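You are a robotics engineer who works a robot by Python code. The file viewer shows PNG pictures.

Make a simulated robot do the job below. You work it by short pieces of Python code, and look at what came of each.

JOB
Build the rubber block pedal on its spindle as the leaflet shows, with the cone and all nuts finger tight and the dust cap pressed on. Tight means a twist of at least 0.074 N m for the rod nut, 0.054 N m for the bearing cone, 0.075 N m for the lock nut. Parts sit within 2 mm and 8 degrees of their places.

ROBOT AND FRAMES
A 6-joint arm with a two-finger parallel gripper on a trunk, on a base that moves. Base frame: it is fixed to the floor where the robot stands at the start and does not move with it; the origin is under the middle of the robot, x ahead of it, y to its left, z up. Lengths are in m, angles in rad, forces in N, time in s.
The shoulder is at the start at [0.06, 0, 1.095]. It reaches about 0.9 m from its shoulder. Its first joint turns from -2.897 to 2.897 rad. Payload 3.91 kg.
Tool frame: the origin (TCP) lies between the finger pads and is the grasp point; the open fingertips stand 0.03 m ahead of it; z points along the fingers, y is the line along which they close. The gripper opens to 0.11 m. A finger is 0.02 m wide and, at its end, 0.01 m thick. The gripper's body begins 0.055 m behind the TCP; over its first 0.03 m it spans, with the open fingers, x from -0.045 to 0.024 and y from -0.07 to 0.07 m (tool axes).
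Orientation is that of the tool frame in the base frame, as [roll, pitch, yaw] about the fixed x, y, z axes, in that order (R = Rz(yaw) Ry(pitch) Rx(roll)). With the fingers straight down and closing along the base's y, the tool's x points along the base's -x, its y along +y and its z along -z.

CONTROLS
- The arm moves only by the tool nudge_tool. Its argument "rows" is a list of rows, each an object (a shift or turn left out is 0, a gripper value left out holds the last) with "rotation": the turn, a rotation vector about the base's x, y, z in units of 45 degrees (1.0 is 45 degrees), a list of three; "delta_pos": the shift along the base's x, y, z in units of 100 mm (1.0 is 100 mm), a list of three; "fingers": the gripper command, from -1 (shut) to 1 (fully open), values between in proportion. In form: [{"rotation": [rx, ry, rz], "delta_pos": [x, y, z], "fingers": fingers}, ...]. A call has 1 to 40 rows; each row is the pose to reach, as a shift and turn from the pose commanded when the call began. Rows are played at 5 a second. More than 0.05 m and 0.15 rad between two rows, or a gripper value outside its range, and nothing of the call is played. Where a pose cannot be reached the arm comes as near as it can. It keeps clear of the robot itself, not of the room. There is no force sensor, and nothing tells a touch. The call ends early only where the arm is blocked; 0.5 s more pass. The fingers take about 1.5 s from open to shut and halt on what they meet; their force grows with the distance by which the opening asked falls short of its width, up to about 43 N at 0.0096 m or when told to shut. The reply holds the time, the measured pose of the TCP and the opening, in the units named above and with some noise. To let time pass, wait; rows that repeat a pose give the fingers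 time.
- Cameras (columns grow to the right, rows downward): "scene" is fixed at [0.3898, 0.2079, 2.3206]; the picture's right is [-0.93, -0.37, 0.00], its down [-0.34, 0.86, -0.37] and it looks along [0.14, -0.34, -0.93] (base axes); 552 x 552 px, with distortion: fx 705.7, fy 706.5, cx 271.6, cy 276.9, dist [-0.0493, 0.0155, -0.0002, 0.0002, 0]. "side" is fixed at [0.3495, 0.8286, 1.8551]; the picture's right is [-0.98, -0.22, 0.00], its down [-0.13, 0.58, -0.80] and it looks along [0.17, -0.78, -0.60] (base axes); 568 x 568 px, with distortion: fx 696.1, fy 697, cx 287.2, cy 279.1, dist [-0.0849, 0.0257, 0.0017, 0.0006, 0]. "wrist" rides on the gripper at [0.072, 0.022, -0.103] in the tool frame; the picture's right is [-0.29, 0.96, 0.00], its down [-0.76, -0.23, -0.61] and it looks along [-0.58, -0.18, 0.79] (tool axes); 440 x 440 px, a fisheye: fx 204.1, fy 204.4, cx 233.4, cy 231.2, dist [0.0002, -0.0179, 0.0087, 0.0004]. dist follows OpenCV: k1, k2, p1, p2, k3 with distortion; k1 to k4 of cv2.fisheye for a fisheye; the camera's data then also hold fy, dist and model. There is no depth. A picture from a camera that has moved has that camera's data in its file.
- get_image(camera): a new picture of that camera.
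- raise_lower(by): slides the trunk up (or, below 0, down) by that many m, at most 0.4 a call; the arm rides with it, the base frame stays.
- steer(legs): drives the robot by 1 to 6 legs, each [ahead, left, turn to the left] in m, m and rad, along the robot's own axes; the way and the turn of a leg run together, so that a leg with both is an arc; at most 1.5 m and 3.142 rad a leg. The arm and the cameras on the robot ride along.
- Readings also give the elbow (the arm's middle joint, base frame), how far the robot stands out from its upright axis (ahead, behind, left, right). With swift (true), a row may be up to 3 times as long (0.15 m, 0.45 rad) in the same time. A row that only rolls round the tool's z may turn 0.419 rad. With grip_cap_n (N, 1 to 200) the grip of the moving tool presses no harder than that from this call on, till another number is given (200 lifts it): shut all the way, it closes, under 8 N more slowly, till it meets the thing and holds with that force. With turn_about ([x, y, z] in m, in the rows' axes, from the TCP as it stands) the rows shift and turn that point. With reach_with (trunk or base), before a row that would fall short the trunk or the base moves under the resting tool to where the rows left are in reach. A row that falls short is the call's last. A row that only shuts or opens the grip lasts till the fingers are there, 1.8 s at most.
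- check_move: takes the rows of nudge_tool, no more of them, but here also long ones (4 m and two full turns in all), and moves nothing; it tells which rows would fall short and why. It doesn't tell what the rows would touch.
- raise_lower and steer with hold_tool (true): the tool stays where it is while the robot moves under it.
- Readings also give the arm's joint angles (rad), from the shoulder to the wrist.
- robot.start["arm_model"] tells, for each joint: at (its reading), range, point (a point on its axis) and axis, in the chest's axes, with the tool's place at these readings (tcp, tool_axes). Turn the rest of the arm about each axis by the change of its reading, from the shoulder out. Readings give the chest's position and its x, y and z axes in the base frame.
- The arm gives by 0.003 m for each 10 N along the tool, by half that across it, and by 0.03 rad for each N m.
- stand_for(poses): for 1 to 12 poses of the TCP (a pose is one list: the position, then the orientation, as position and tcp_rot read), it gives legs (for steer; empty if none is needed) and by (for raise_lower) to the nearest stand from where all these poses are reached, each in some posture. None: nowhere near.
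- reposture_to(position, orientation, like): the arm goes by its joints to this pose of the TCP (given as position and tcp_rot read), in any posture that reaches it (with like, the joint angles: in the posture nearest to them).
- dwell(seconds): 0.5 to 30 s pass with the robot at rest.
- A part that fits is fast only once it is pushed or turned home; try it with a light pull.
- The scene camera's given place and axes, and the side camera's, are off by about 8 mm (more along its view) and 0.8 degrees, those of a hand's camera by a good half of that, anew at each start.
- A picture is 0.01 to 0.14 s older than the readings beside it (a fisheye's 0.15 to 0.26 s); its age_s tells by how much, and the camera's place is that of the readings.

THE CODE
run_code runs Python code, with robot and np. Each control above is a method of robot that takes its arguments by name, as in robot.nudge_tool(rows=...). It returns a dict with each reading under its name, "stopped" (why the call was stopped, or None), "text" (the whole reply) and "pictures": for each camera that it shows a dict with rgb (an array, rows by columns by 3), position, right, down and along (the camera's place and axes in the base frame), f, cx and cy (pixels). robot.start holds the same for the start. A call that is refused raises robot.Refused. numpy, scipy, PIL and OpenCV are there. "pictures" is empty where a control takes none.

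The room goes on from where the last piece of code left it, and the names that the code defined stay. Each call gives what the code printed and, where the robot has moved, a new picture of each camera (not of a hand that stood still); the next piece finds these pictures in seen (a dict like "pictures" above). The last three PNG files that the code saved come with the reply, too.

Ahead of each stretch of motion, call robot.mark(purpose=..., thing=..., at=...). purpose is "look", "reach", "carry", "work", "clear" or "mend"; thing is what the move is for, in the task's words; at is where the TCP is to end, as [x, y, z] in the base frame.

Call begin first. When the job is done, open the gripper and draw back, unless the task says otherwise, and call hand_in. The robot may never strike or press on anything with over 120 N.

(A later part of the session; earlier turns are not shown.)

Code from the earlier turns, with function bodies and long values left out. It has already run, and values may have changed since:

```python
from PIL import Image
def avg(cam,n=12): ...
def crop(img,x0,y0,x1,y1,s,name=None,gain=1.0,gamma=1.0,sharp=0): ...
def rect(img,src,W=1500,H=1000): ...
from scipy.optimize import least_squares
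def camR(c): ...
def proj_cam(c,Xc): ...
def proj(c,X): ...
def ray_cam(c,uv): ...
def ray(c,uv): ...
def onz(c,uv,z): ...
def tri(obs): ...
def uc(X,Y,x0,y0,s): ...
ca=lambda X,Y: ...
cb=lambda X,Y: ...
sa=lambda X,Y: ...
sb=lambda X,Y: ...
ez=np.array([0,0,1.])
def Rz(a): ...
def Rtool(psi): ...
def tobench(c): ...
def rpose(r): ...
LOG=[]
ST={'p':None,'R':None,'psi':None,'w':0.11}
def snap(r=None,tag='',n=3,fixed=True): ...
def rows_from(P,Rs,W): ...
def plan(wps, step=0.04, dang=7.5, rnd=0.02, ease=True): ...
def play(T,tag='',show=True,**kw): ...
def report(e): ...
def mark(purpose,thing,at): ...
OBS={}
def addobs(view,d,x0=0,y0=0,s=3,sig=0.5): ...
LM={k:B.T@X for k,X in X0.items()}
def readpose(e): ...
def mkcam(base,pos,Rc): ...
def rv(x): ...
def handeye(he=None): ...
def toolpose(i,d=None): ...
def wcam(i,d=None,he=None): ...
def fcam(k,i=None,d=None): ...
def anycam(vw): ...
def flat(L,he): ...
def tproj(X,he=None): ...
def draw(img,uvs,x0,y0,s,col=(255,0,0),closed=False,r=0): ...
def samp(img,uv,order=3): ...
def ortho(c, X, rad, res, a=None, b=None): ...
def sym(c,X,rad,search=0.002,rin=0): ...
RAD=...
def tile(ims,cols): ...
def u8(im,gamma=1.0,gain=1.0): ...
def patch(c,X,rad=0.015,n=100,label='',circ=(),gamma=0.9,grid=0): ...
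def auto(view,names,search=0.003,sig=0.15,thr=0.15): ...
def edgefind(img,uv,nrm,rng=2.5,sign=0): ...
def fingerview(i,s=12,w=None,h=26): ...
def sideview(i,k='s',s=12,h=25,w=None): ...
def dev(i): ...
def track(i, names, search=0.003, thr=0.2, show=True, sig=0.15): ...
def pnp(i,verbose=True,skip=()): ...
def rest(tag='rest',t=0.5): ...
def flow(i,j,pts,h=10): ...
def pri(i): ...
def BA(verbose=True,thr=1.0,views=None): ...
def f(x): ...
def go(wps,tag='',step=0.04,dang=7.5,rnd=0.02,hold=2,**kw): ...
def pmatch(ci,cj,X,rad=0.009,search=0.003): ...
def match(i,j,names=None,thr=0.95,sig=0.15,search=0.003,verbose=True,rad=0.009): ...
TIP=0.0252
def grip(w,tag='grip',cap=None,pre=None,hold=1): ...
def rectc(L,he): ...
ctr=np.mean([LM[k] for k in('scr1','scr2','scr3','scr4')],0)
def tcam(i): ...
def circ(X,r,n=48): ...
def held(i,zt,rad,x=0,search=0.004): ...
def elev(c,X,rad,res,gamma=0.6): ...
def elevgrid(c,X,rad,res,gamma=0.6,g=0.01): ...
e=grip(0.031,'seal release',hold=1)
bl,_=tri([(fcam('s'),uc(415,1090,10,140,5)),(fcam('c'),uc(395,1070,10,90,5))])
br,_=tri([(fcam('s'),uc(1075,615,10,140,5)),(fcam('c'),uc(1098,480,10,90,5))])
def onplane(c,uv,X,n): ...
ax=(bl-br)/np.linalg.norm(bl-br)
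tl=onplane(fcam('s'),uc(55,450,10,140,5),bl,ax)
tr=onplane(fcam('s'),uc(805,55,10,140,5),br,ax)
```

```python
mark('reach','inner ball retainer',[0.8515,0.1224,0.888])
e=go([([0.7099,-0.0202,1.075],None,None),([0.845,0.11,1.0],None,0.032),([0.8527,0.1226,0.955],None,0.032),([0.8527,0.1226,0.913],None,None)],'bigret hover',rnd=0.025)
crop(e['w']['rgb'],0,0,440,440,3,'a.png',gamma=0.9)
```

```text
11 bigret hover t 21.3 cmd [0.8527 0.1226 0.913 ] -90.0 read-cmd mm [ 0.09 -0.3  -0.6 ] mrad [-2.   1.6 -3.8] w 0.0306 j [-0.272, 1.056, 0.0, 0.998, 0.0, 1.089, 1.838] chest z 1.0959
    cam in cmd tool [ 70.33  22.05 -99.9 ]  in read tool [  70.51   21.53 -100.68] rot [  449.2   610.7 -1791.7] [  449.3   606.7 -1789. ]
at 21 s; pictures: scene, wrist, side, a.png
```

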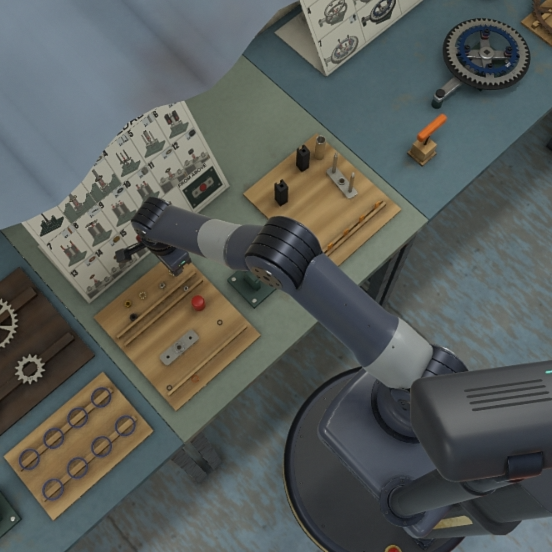

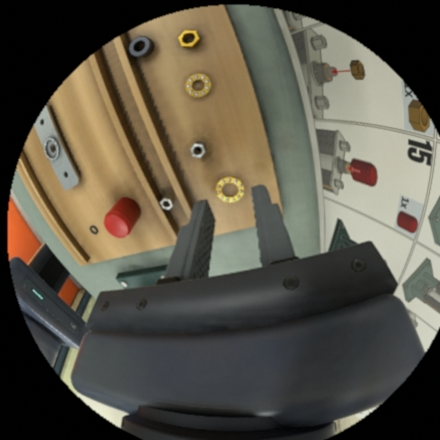

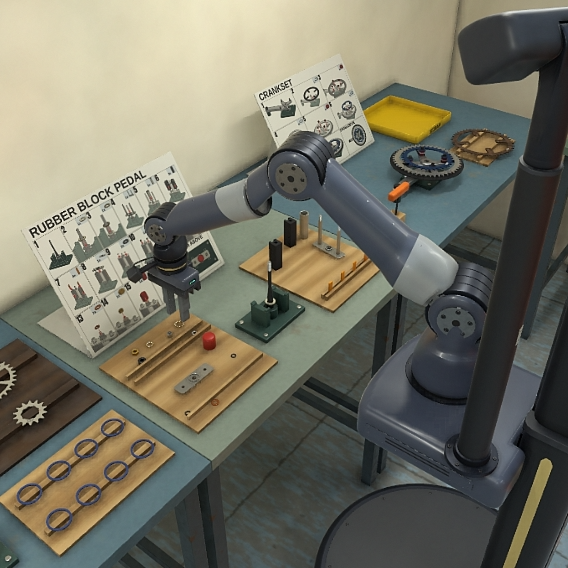

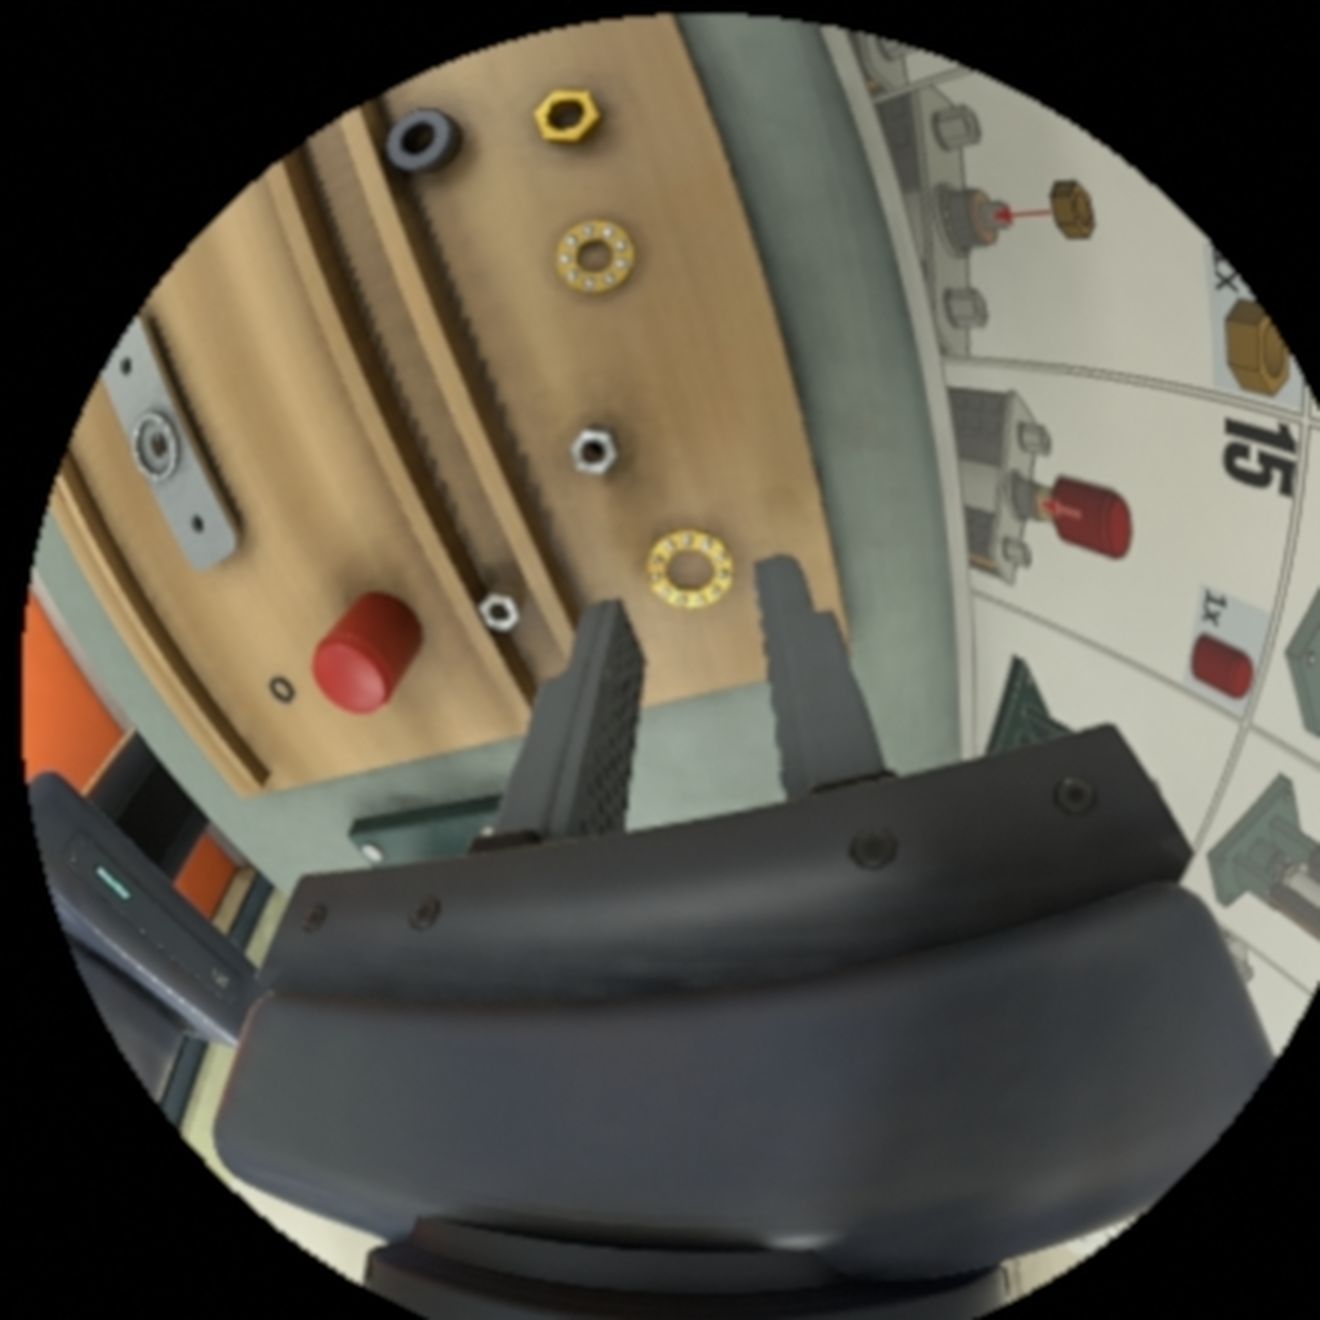

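```python
addobs(11,dict(lock=(567,115),cone=(418,139),smallret=(595,257),nutA=(594,452),nutB=(498,611),bigret=(690,569),oh1=(198,524),oh2=(126,366),washA=(281,688),cap=(351,673),scr2=(373,851),b1c4=(246,796)),sig=0.35)
pnp(11)
RAD.update(nutA=0.005,nutB=0.005,lock=0.006,cone=0.007,bigret=0.012,smallret=0.0095)
ims=auto(11,['bigret','smallret','oh1','washA','nutA','nutB','lock'],0.0012,thr=0.12)
BA()
print(dev(11))
for k in ['bigret','smallret','nutA','nutB','lock','cone','b1c4']:print(k,LM[k])
c=wcam(11)
Image.fromarray(tile([patch(c,LM[k],0.016,200,k,grid=0.001) for k in ['bigret','smallret','nutA','nutB','lock','cone']],3)).save('a.png')
nl=np.cross(tl-bl,br-bl);up=(tl-bl)/np.linalg.norm(tl-bl)
def leaf(c,v0,h0,rad,res): return u8(ortho(c,bl+up*h0+np.array([0,v0-bl[1],0]),rad,res,a=(br-bl)/np.linalg.norm(br-bl),b=-up),0.9)
Image.fromarray(leaf(c,0.17,0.06,(0.12,0.06),0.00017)).save('b.png')
Image.fromarray(np.vstack([leaf(wcam(8),0.0,0.07,(0.12,0.07),0.0002),leaf(wcam(2),0.2,0.1,(0.12,0.09),0.0002)])).save('c.png')
```

```text
pnp 11 d [-0.4  1.4  0.4 -1.7 -0.2  1.8] res {'lock': [-0.7, 0.2], 'cone': [-0.3, -0.2], 'smallret': [0.0, -0.3], 'nutA': [-0.8, -0.2], 'nutB': [0.9, -0.2], 'bigret': [0.9, 0.1], 'oh1': [0.5, -0.4], 'oh2': [0.6, -0.3], 'washA': [0.7, 0.1], 'cap': [-0.6, 1.0], 'scr2': [-0.3, 0.4], 'b1c4': [-0.8, 0.0]}
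    true-cmd [-0.41  0.09 -1.17] [-4.6   1.94 -1.13] tip at [0.8522 0.1226 0.8866]
cost 107.5 he [-3.28  2.06 -1.91  3.11  3.88  8.41] sd [0.94 0.86 0.01 1.69 1.97 1.63]
1 rms 0.41 [ 1.  -0.4 -0.5 -0.3 -0.5  0.1] [('nutA', [-0.4, 1.6])]
7 rms 0.07 [ 0.1 -0.6 -0.3 -0.   0.1 -0.1] []
8 rms 0.21 [ 0.1  0.2  0.4  1.  -0.4  0.2] []
9 rms 0.07 [-0.2  0.  -0.3  0.1  0.2 -0.2] []
11 rms 0.19 [-0.1  0.6 -0.1 -0.6  0.4 -0.6] []
(array([-0.1308, -0.7427, -1.7595]), array([-3.5059,  2.5007, -3.5559]))
bigret [0.8514 0.1225 0.8653]
smallret [0.8552 0.2084 0.8652]
nutA [0.8398 0.1631 0.8726]
nutB [0.7982 0.1303 0.8736]
lock [0.8606 0.2453 0.8691]
cone [0.8278 0.2558 0.8715]
b1c4 [0.6109 0.0812 0.8621]
at 21 s; pictures: a.png, b.png, c.png
```

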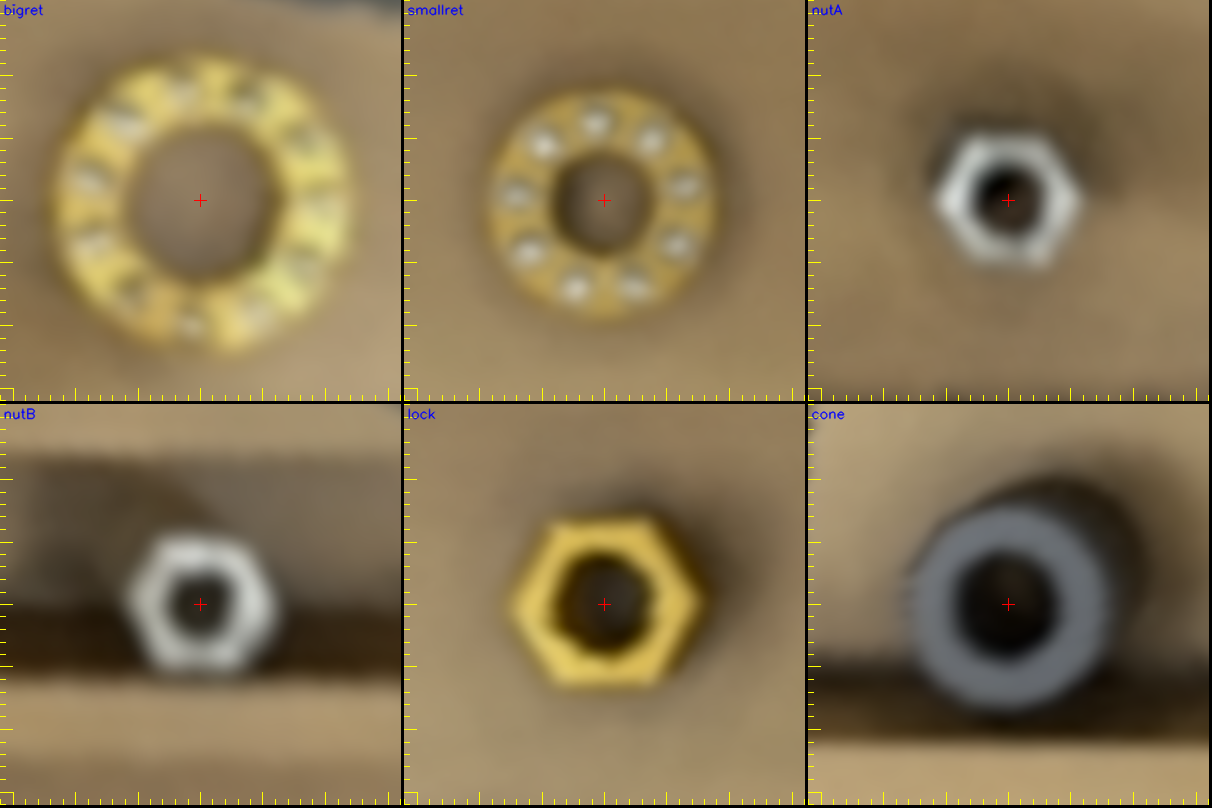

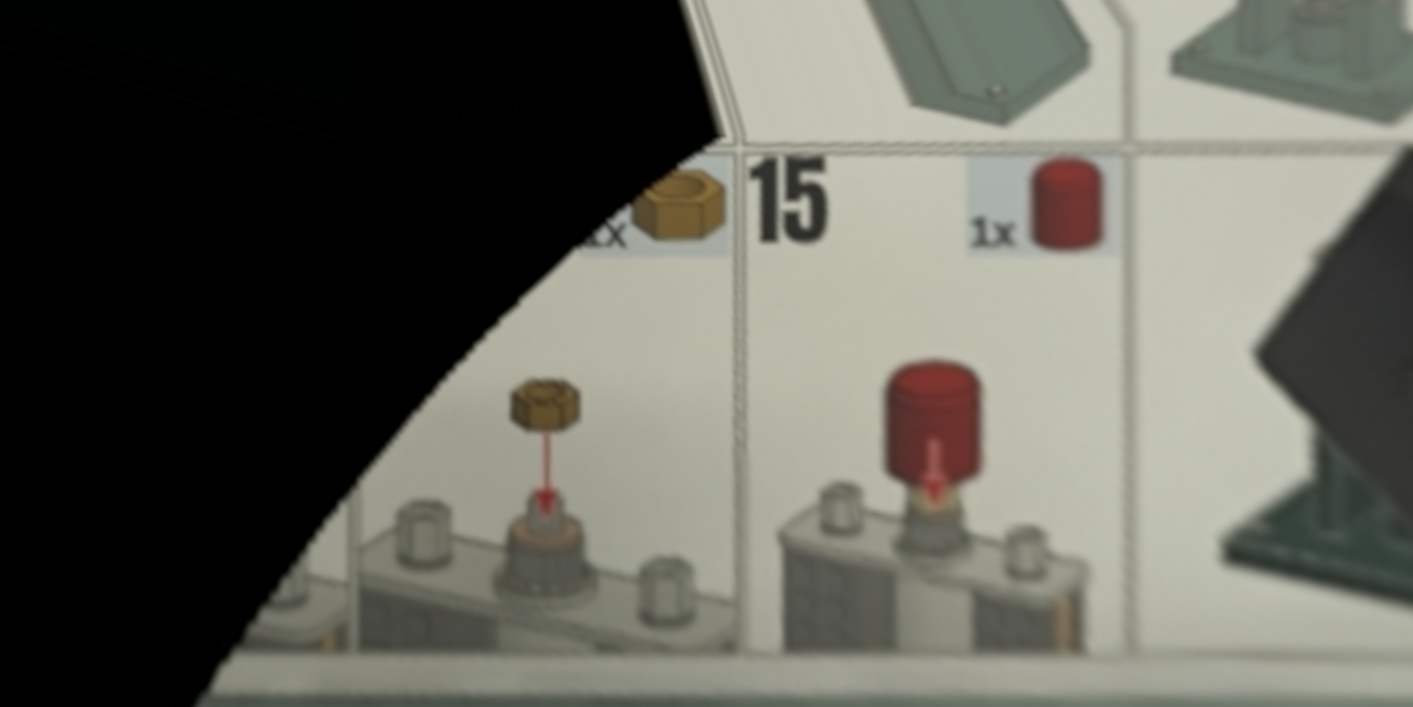

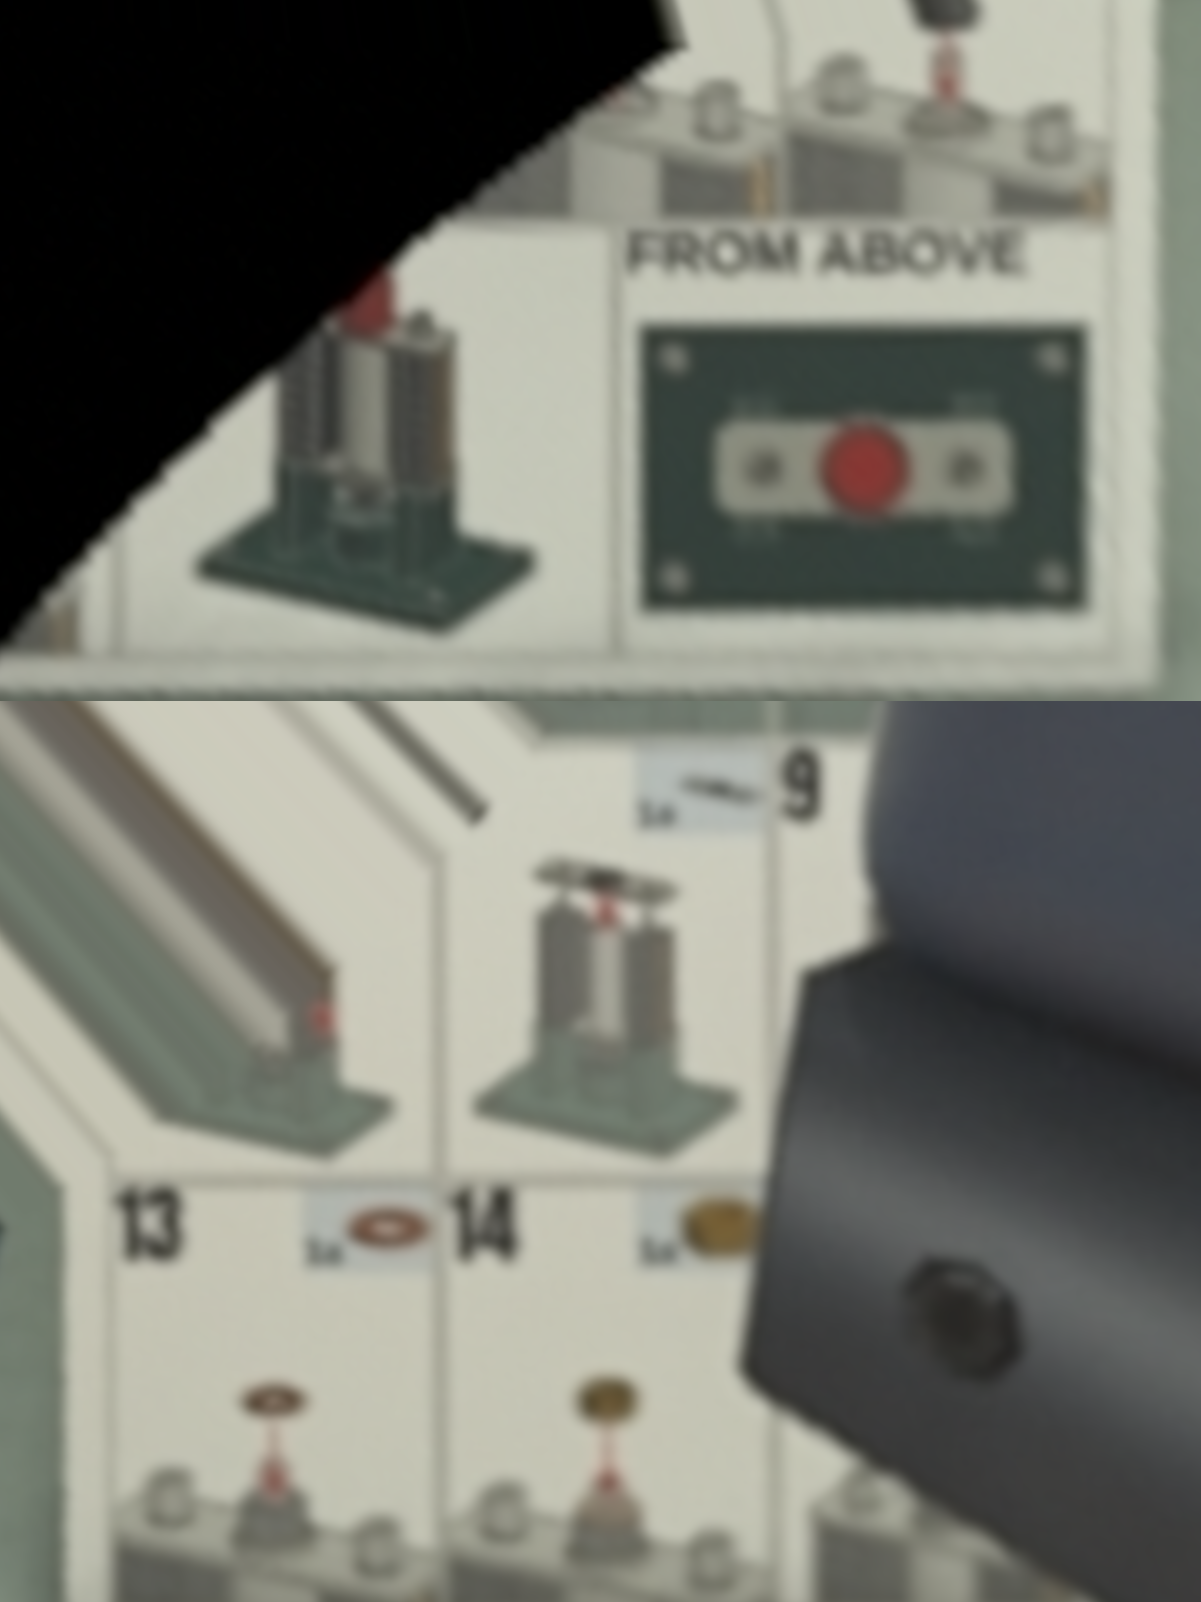

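```python
def ZB(): return np.mean([LM[k][2] for k in ('b1c1','b1c2','b1c3','b1c4','b2c1','b2c2','b2c3')])
def cmdfor(p,i=-1): return np.array(p,float)-dev(i%len(LOG))[0]*1e-3
print(ZB())
tgt=np.r_[LM['bigret'][:2]+[0,-0.0002],ZB()+TIP-0.0007]
e=go([(cmdfor(tgt),None,None)],'bigret down',step=0.015)
match(11,12,thr=0.9)
crop(e['w']['rgb'],180,150,290,260,8,'a.png',gamma=0.9)
```

```text
0.8622696963494076
12 bigret down t 23.3 cmd [0.8515 0.123  0.8885] -90.0 read-cmd mm [-1.86 -0.09  1.17] mrad [-2.   1.6 -3.8] w 0.0306 j [-0.274, 1.084, 0.0, 1.016, 0.0, 1.042, 1.84] chest z 1.0959
    cam in cmd tool [  71.66   20.13 -102.47]  in read tool [  71.63   21.55 -101.48] rot [  449.9   609.6 -1791.3] [  450.    605.6 -1788.6]
pnp 12 d [ 0.2 -0.2  0.1 -0.8  0.3 -0.6] res {'lock': [-0.0, 0.1], 'smallret': [0.1, -0.3], 'nutA': [-0.0, -0.0], 'nutB': [0.0, 0.1], 'bigret': [0.0, -0.0], 'oh1': [0.0, -0.1], 'washA': [0.0, 0.1], 'cap': [0.1, 0.3], 'b1c4': [-0.4, -0.2]}
    true-cmd [-1.7  -0.75  0.65] [-3.71  2.01 -3.18] tip at [0.8497 0.1222 0.864 ]
    low {'scr2': 0.0}
at 23 s; pictures: scene, wrist, side, a.png
```

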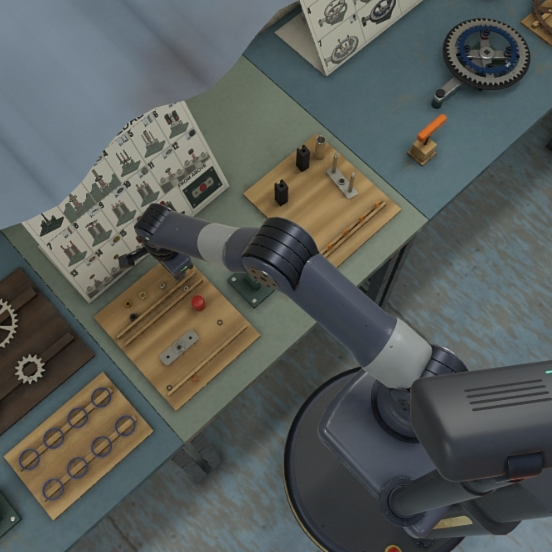

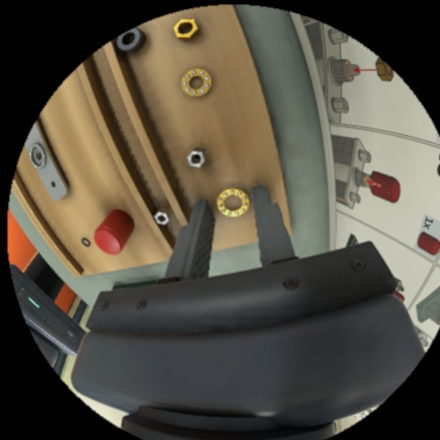

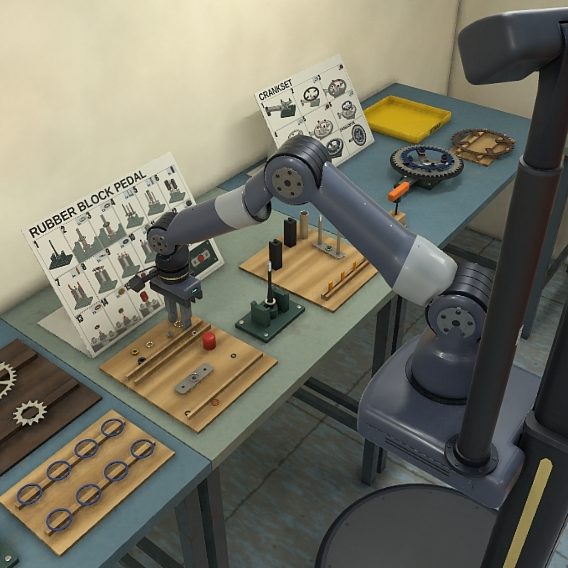

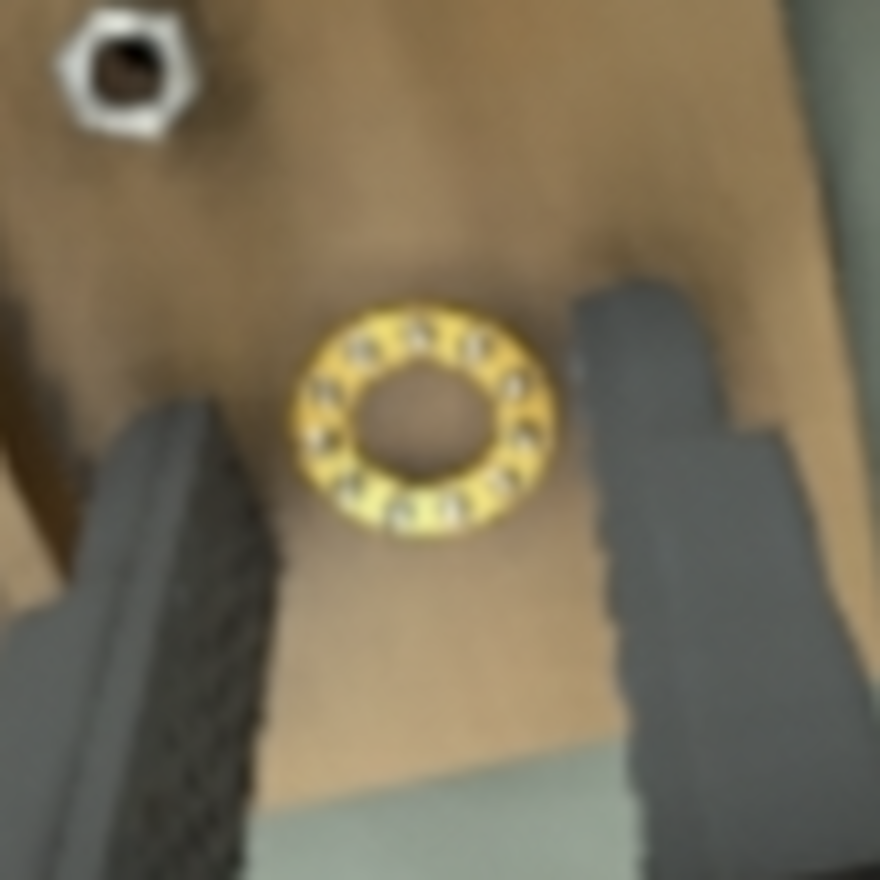

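```python
q=np.r_[ST['p']+[0.0013,0,-0.0020],ST['psi'],ST['w']];q2=q.copy();q2[4]=0
e=play(np.array([q,q,q2,q2]),'bigret grip',grip_cap_n=12)
match(12,13,['lock','smallret','nutA','nutB','oh1','washA','cap'])
hs=held(13,TIP-0.003,0.0105,0.001);print(hs)
crop(e['w']['rgb'],180,150,290,260,8,'a.png',gamma=0.9)
```

```text
13 bigret grip t 24.7 cmd [0.8528 0.123  0.8865] -90.0 read-cmd mm [-1.66 -1.15  1.47] mrad [-2.  -0.6 -3.8] w 0.0224 j [-0.274, 1.089, 0.0, 1.012, 0.0, 1.04, 1.838] chest z 1.0959
    cam in cmd tool [  72.04   17.99 -103.47]  in read tool [  73.06   19.44 -102.13] rot [  448.1   609.4 -1791.9] [  446.7   607.3 -1788.3]
pnp 13 d [ 0.4 -0.1  0.4 -0.3 -0.7 -0. ] res {'lock': [-0.0, 0.0], 'smallret': [0.1, -0.4], 'nutA': [0.0, 0.0], 'nutB': [-0.1, 0.0], 'oh1': [0.0, -0.1], 'washA': [0.1, 0.1], 'cap': [-0.0, -0.0]}
    true-cmd [-2.46 -0.96  1.52] [-2.51  0.23 -2.89] tip at [0.8503 0.122  0.8628]
    low {}
(array([-0.0001,  0.0015,  0.0222]), np.float64(0.6489518880844116))
at 25 s; pictures: scene, wrist, side, a.png
```

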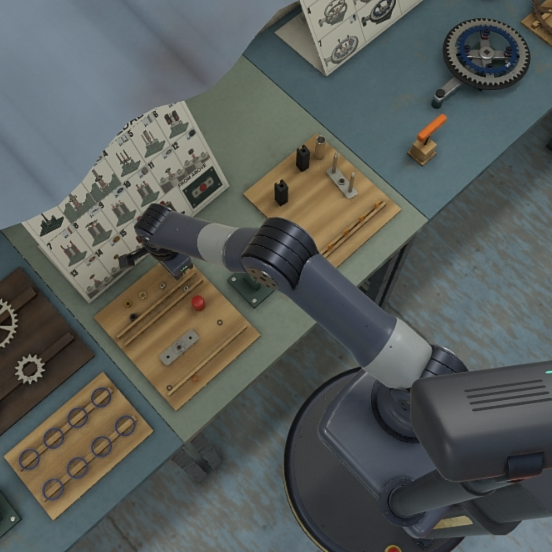

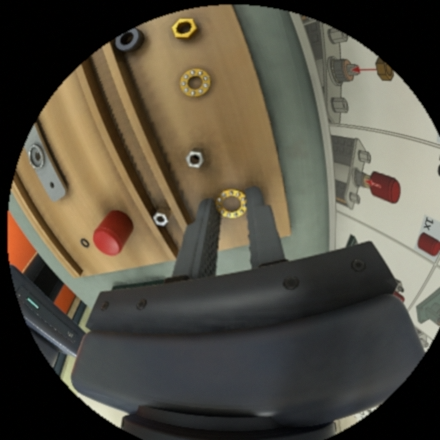

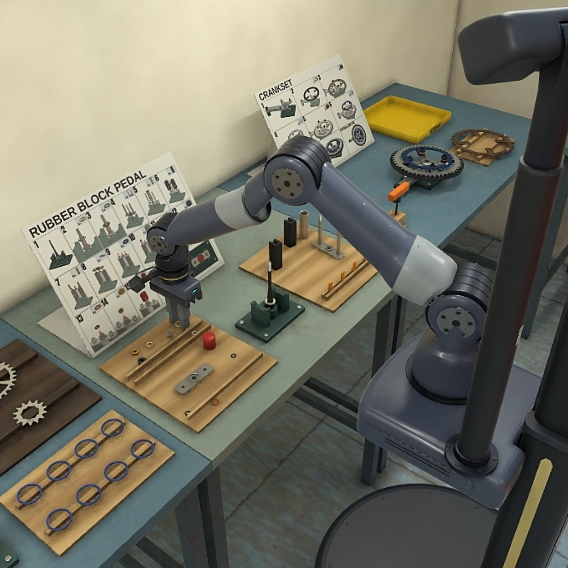

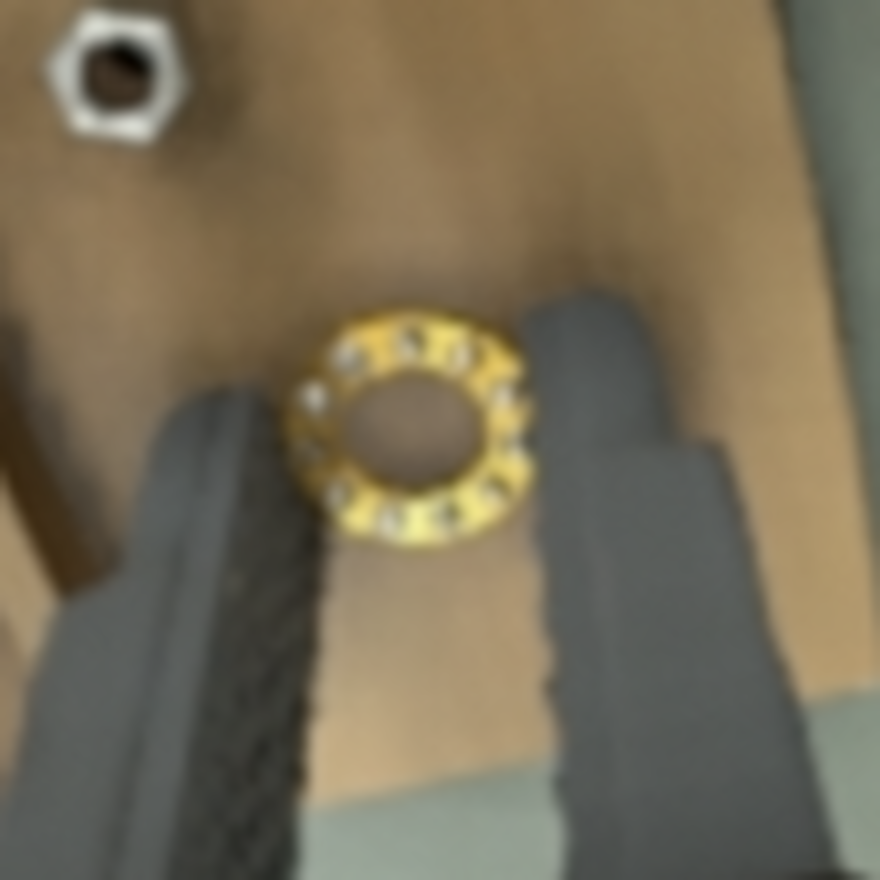

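```python
def center(): return np.mean([LM[k] for k in('scr1','scr2','scr3','scr4')],0)[:2]
AX=center();print(AX)
def circfit(c,X,radii,arcs=None,rng=1.8,fixr=False,it=3,minst=8,sign=None):
    # concentric circles in the level plane through X; arcs in degrees, 0 = toward the camera
    X=np.array(X,float);radii=list(radii);az0=np.arctan2(*(c['position']-X)[[1,0]])
    for _ in range(it):
        Q=[];I=[];UV=[]
        for j,r_ in enumerate(radii):
            aa=np.concatenate([np.radians(np.arange(a,b+.1,7.5)) for a,b in (arcs[j] if arcs else [(0,352.5)])])+az0
            d=np.stack([np.cos(aa),np.sin(aa),0*aa],1);uv=proj(c,X+r_*d);tg=proj(c,X+r_*d+1e-4*np.cross(ez,d))-uv
            n=np.stack([tg[:,1],-tg[:,0]],1);n/=np.linalg.norm(n,axis=1,keepdims=True);n*=np.sign(((proj(c,X+(r_+1e-4)*d)-uv)*n).sum(1))[:,None]
            q,st=edgefind(c['rgb'],uv,n,rng,0 if sign is None else sign[j]);ok=st>minst
            if ok.sum():Q.append(np.atleast_2d(onz(c,q[ok],X[2]))[:,:2]);I+=[j]*ok.sum();UV.append(q[ok])
        Q=np.vstack(Q);I=np.array(I);r0=np.array(radii)
        def f(x): return np.r_[(np.linalg.norm(Q-x[:2],axis=1)-x[2:][I])/1.5e-4,(x[2:]-r0)/(1e-6 if fixr else 1e-3)]
        s=least_squares(f,np.r_[X[:2],radii],loss='cauchy',x_scale=1e-4);X[:2]=s.x[:2];radii=list(s.x[2:])
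    return X,np.array(radii),np.median(np.abs(s.fun[:len(I)]))*.15,np.vstack(UV)
def heldfit(i,zt,radii,x=0,y=0.0005,**kw):
    X,r_,err,uv=circfit(tcam(i%len(LOG)),[x,-y,-zt],radii,**kw);return np.array([X[0],-X[1],zt]),r_,err,uv
hs=heldfit(13,TIP-0.003,[0.0065,0.0118],arcs=[[(-90,90)],[(135,225)]]);print(hs[:3])
HB=hs[0]
DEVS=np.array([-1.3,-2.2,1.0])*1e-3
def tcp_for(X,h,psi=None): return np.array(X,float)-Rtool(ST['psi'] if psi is None else psi)@h
mark('carry','inner ball retainer',[0.7094,-0.019,0.965])
t=tcp_for([*AX,1.028],HB)-DEVS;print(t)
e=go([(ST['p']+[0,0,0.05],None,None),([0.75,0.02,1.065],None,None),(t,None,None)],'bigret over spindle',rnd=0.04)
ims=track(14,['scr1','scr2','scr4','washA'],thr=0.1)
def overlay(i,items,box=(190,140,280,240),s=10,gamma=0.7,name='a.png',cam=None):
    c=wcam(i%len(LOG)) if cam is None else cam;x0,y0,x1,y1=box;im=crop(c['rgb'],x0,y0,x1,y1,s,gamma=gamma)
    for kind,X,col in items:
        if kind=='w':draw(im,proj(c,X),x0,y0,s,col,closed=len(X)>2)
        elif kind=='t':draw(im,tproj(X),x0,y0,s,col,closed=len(X)>2)
        elif kind=='p':draw(im,X,x0,y0,s,col,r=2)
    if name:Image.fromarray(im).save(name)
    return im
RED,GRN,BLU,YEL=(255,0,0),(0,255,0),(0,80,255),(255,255,0)
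hs=heldfit(14,TIP-0.003,[0.0065,0.0118],HB[0],HB[1],arcs=[[(-90,90)],[(135,225)]]);print(hs[:3])
p,R=toolpose(14);print('ring at',p+R@hs[0],AX)
_=overlay(14,[('w',circ([*AX,1.012],0.003),RED),('t',circ(hs[0],hs[1][0]),BLU),('t',circ(hs[0],hs[1][1]),BLU)])
```

```text
[ 0.7087 -0.0191]
(array([0.0004, 0.0006, 0.0222]), array([0.0066, 0.0118]), np.float64(0.08007097947074866))
[ 0.7095 -0.0174  1.0492]
14 bigret over spindle t 27.6 cmd [ 0.7095 -0.0174  1.0492] -90.0 read-cmd mm [-2.83 -0.99  1.9 ] mrad [-2.   1.6 -3.8] w 0.0224 j [-0.037, 0.457, 0.0, 1.581, -0.002, 1.105, 1.604] chest z 1.0959
    cam in cmd tool [  70.96   19.83 -103.9 ]  in read tool [  71.84   22.23 -102.18] rot [  449.    610.8 -1791.7] [  449.1   606.8 -1789. ]
pnp 14 d [ 0.1 -0.1 -0.1  0.8 -0.1  0. ] res {'scr1': [0.1, 0.3], 'scr2': [-0.1, 0.1], 'scr4': [0.0, -0.2], 'washA': [0.0, -0.1]}
    true-cmd [-2.47 -1.47  1.51] [-2.11  2.13 -2.98] tip at [ 0.7069 -0.0189  1.0255]
(array([0.0003, 0.0005, 0.0222]), array([0.0066, 0.0118]), np.float64(0.17713430226710092))
ring at [ 0.7074 -0.0186  1.0285] [ 0.7087 -0.0191]
at 28 s; pictures: scene, wrist, side, a.png
```

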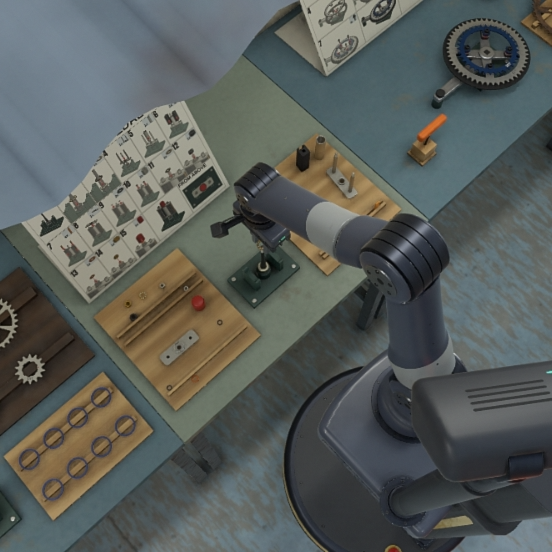

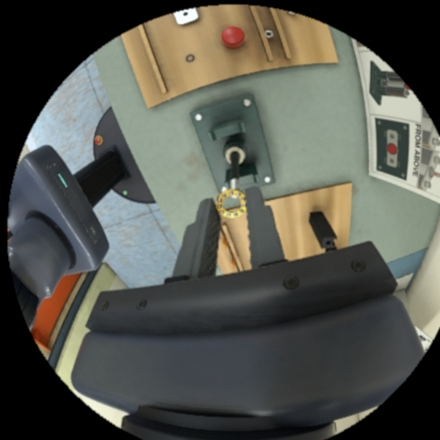

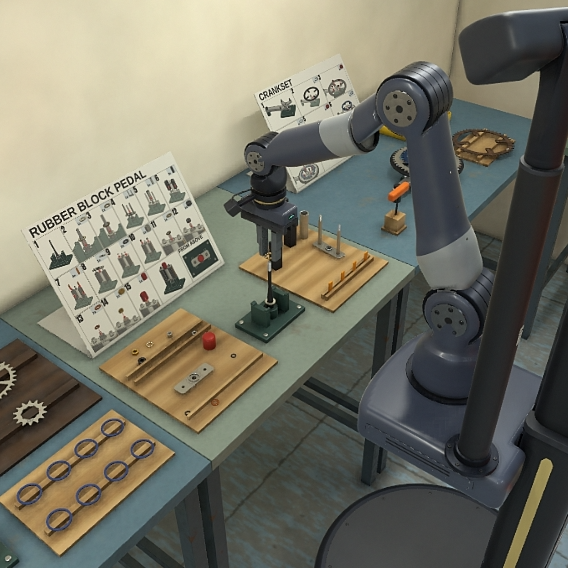

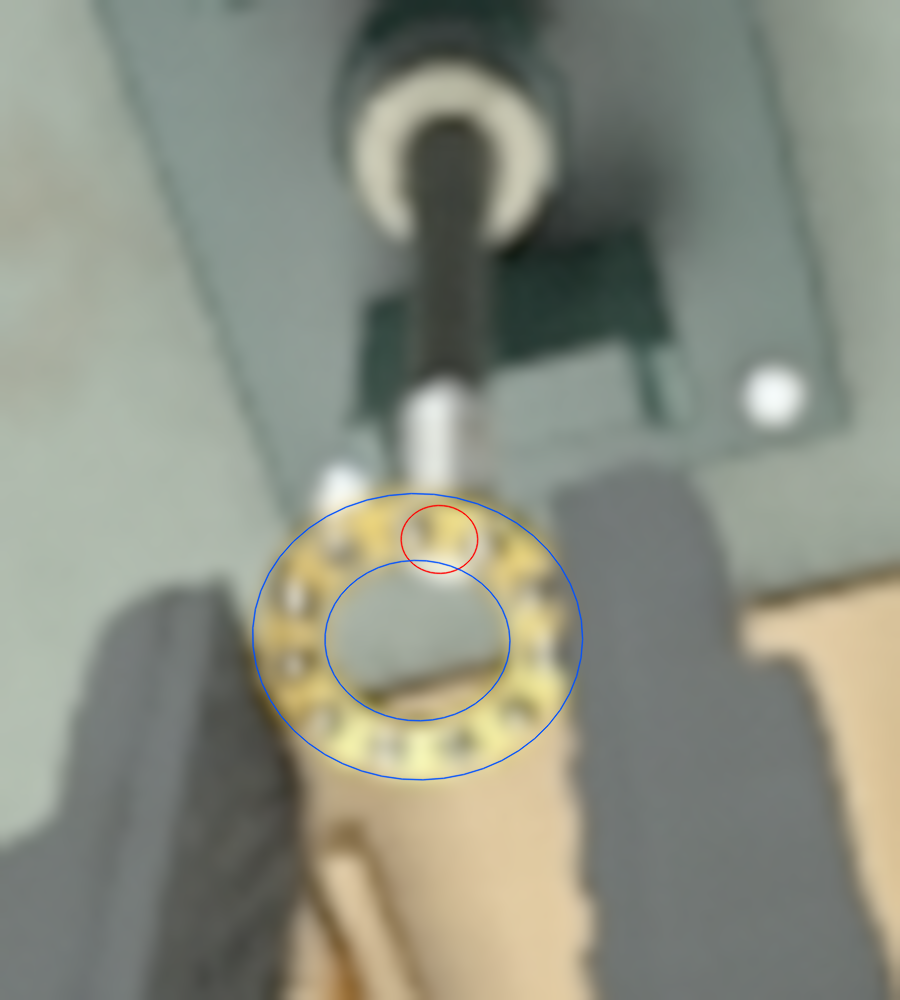

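```python
e=rest('settle',1.0)
ims=track(15,['scr1','scr2','scr4','washA'],thr=0.1)
```

```text
15 settle t 28.6 cmd [ 0.7095 -0.0174  1.0492] -90.0 read-cmd mm [-2.83 -0.99  1.8 ] mrad [-2.   1.6 -3.8] w 0.0224 j [-0.037, 0.457, 0.0, 1.581, -0.002, 1.103, 1.604] chest z 1.0959
    cam in cmd tool [  71.01   19.92 -103.9 ]  in read tool [  71.88   22.32 -102.28] rot [  449.    610.8 -1791.8] [  449.1   606.8 -1789.1]
pnp 15 d [ 0.1  0.  -0.2  0.8 -0.1  0.3] res {'scr1': [0.0, 0.2], 'scr2': [-0.1, 0.1], 'scr4': [0.1, -0.2], 'washA': [0.1, -0.1]}
    true-cmd [-2.44 -1.32  1.37] [-2.08  2.09 -2.67] tip at [ 0.707  -0.0188  1.0254]
at 29 s; pictures: scene, wrist, side
```

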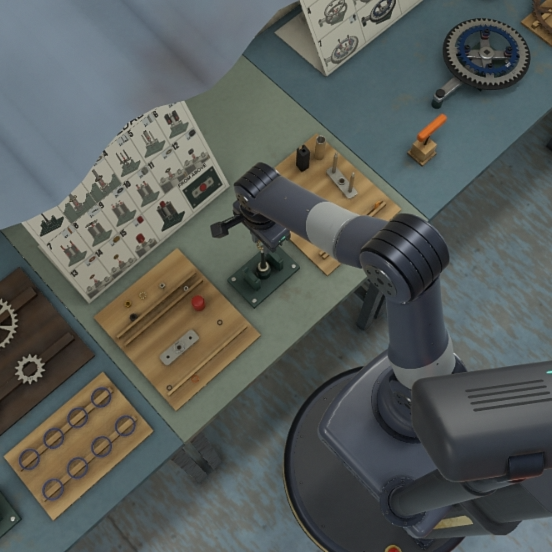

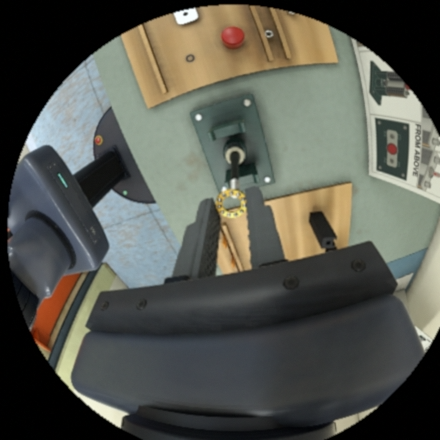

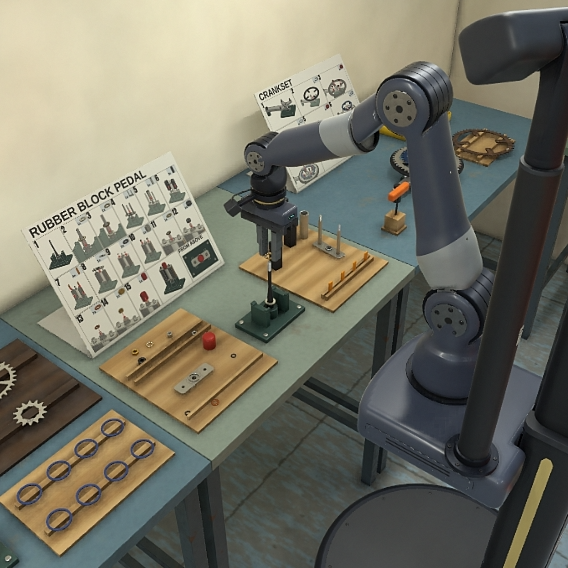

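```python
SCR=['scr1','scr2','scr4','washA']
def where(h,i=-1):
    p,R=toolpose(i);return p+R@h
err=np.r_[AX,1.014]-where(HB);print(err*1e3)
e=go([(ST['p']+err,None,None)],'bigret at tip',step=0.006)
ims=track(-1,SCR,thr=0.1)
print('err',(np.r_[AX,1.014]-where(HB))*1e3)
_=overlay(-1,[('w',circ([*AX,1.012],0.003),RED),('t',circ(HB,0.0066),BLU)])
```

```text
[  1.182   -0.8279 -14.3694]
16 bigret at tip t 30.1 cmd [ 0.7106 -0.0182  1.0348] -90.0 read-cmd mm [-1.25 -0.86  1.57] mrad [-2.   1.6 -3.8] w 0.0224 j [-0.037, 0.485, 0.0, 1.592, -0.002, 1.065, 1.602] chest z 1.0959
    cam in cmd tool [  71.11   20.96 -103.57]  in read tool [  71.85   21.78 -102.18] rot [  448.9   611.4 -1791.5] [  449.1   607.5 -1788.8]
pnp 16 d [ 0.1  0.3  0.1  1.6 -0.2  0.3] res {'scr1': [0.0, 0.2], 'scr2': [-0.1, -0.1], 'scr4': [0.1, -0.1], 'washA': [-0.0, -0.1]}
    true-cmd [-1.14 -0.94  1.43] [-1.44  2.25 -2.71] tip at [ 0.7094 -0.0192  1.0111]
err [-1.2907 -0.4016 -0.0608]
at 30 s; pictures: scene, wrist, side, a.png
```

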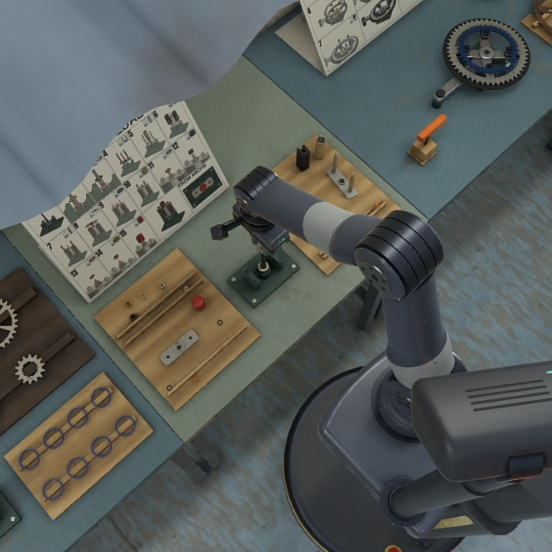

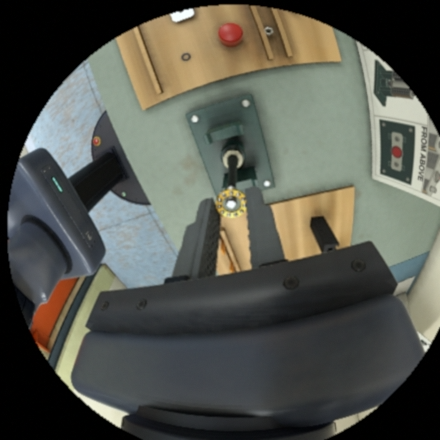

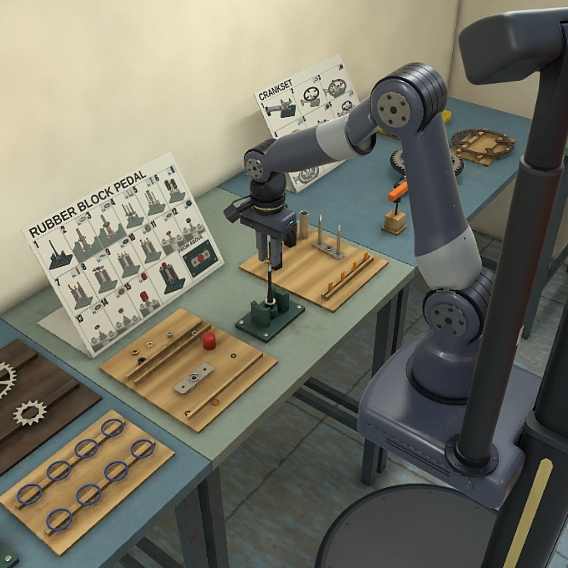

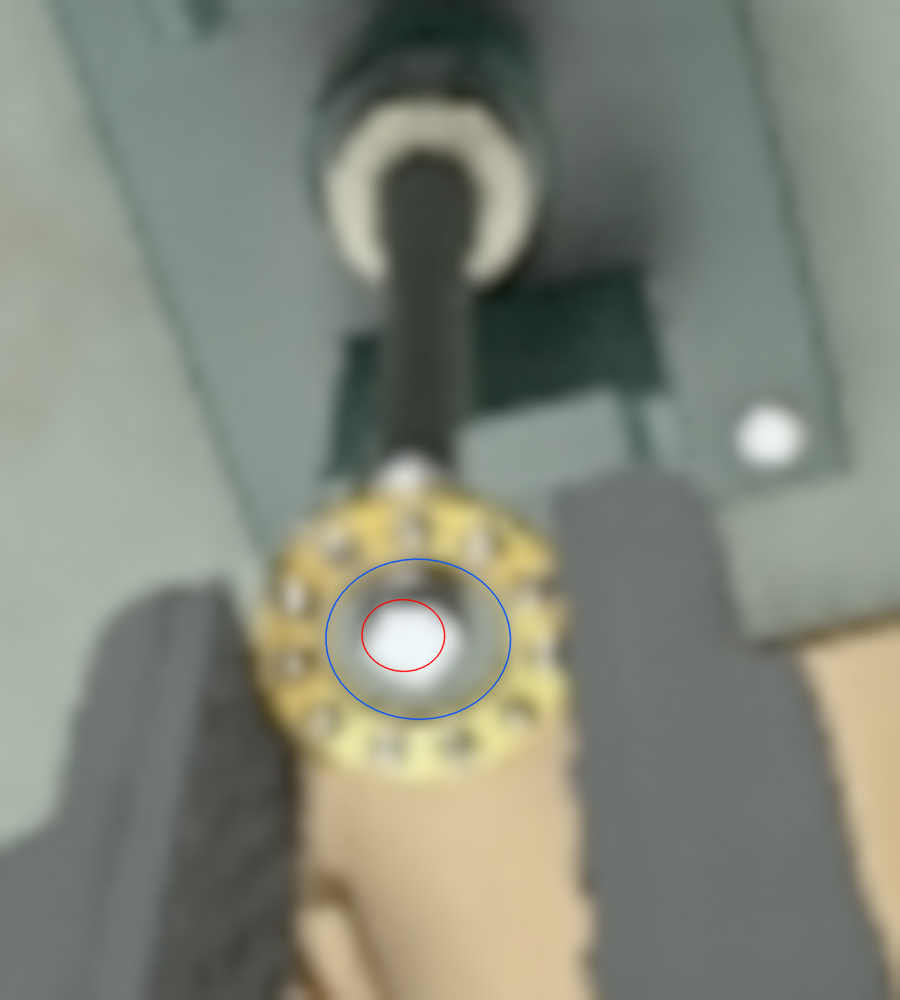

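```python
RAD['sptop']=0.0045
ims=auto(16,['sptop'],0.0015,thr=0.2)
print(OBS.get((16,'sptop')),proj(wcam(16),[*AX,1.012]))
e=go([(ST['p']+[-0.0008,0,-0.006],None,None),([ST['p'][0]-0.0008,ST['p'][1],0.9625],None,None)],'bigret low',step=0.015,rnd=0.003)
ims=track(-1,SCR,thr=0.1)
print('err',(np.r_[AX,0.94]-where(HB))*1e3)
mark('clear','inner ball retainer',[0.7099,-0.019,1.07])
e=grip(0.032,'bigret release',hold=2)
crop(e['w']['rgb'],180,120,290,230,9,'a.png',gamma=0.7)
crop(e['s']['rgb'],245,270,300,330,14,'b.png',gamma=0.7)
```

```text
(array([230.6359, 204.4076]), 0.15) [[229.8302 203.0867]]
17 bigret low t 32.2 cmd [ 0.7098 -0.0182  0.9625] -90.0 read-cmd mm [-1.23  0.32  1.4 ] mrad [-2.   1.6 -3.8] w 0.0224 j [-0.037, 0.614, 0.0, 1.662, -0.002, 0.867, 1.604] chest z 1.0959
    cam in cmd tool [  71.87   19.86 -104.  ]  in read tool [  71.42   20.65 -102.78] rot [  449.9   609.9 -1791.2] [  450.    605.9 -1788.5]
pnp 17 d [ 0.1 -0.1 -0.1  1.8  0.2 -0.5] res {'scr1': [-0.0, 0.2], 'scr2': [0.0, 0.1], 'scr4': [0.0, -0.1], 'washA': [-0.0, -0.2]}
    true-cmd [-1.68 -0.4   1.37] [-1.11  2.06 -3.02] tip at [ 0.7081 -0.0186  0.9387]
err [ 0.0424 -0.9424 -1.6663]
18 bigret release t 33.2 cmd [ 0.7098 -0.0182  0.9625] -90.0 read-cmd mm [-1.48 -0.57 -0.1 ] mrad [-4.   1.6 -3.8] w 0.0322 j [-0.037, 0.614, 0.0, 1.662, -0.003, 0.867, 1.604] chest z 1.0959
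    cam in cmd tool [  71.69   19.94 -103.5 ]  in read tool [  71.92   20.98 -103.92] rot [  449.8   611.  -1791. ] [  448.1   605.6 -1788.6]
at 33 s; pictures: scene, wrist, side, a.png, b.png
```

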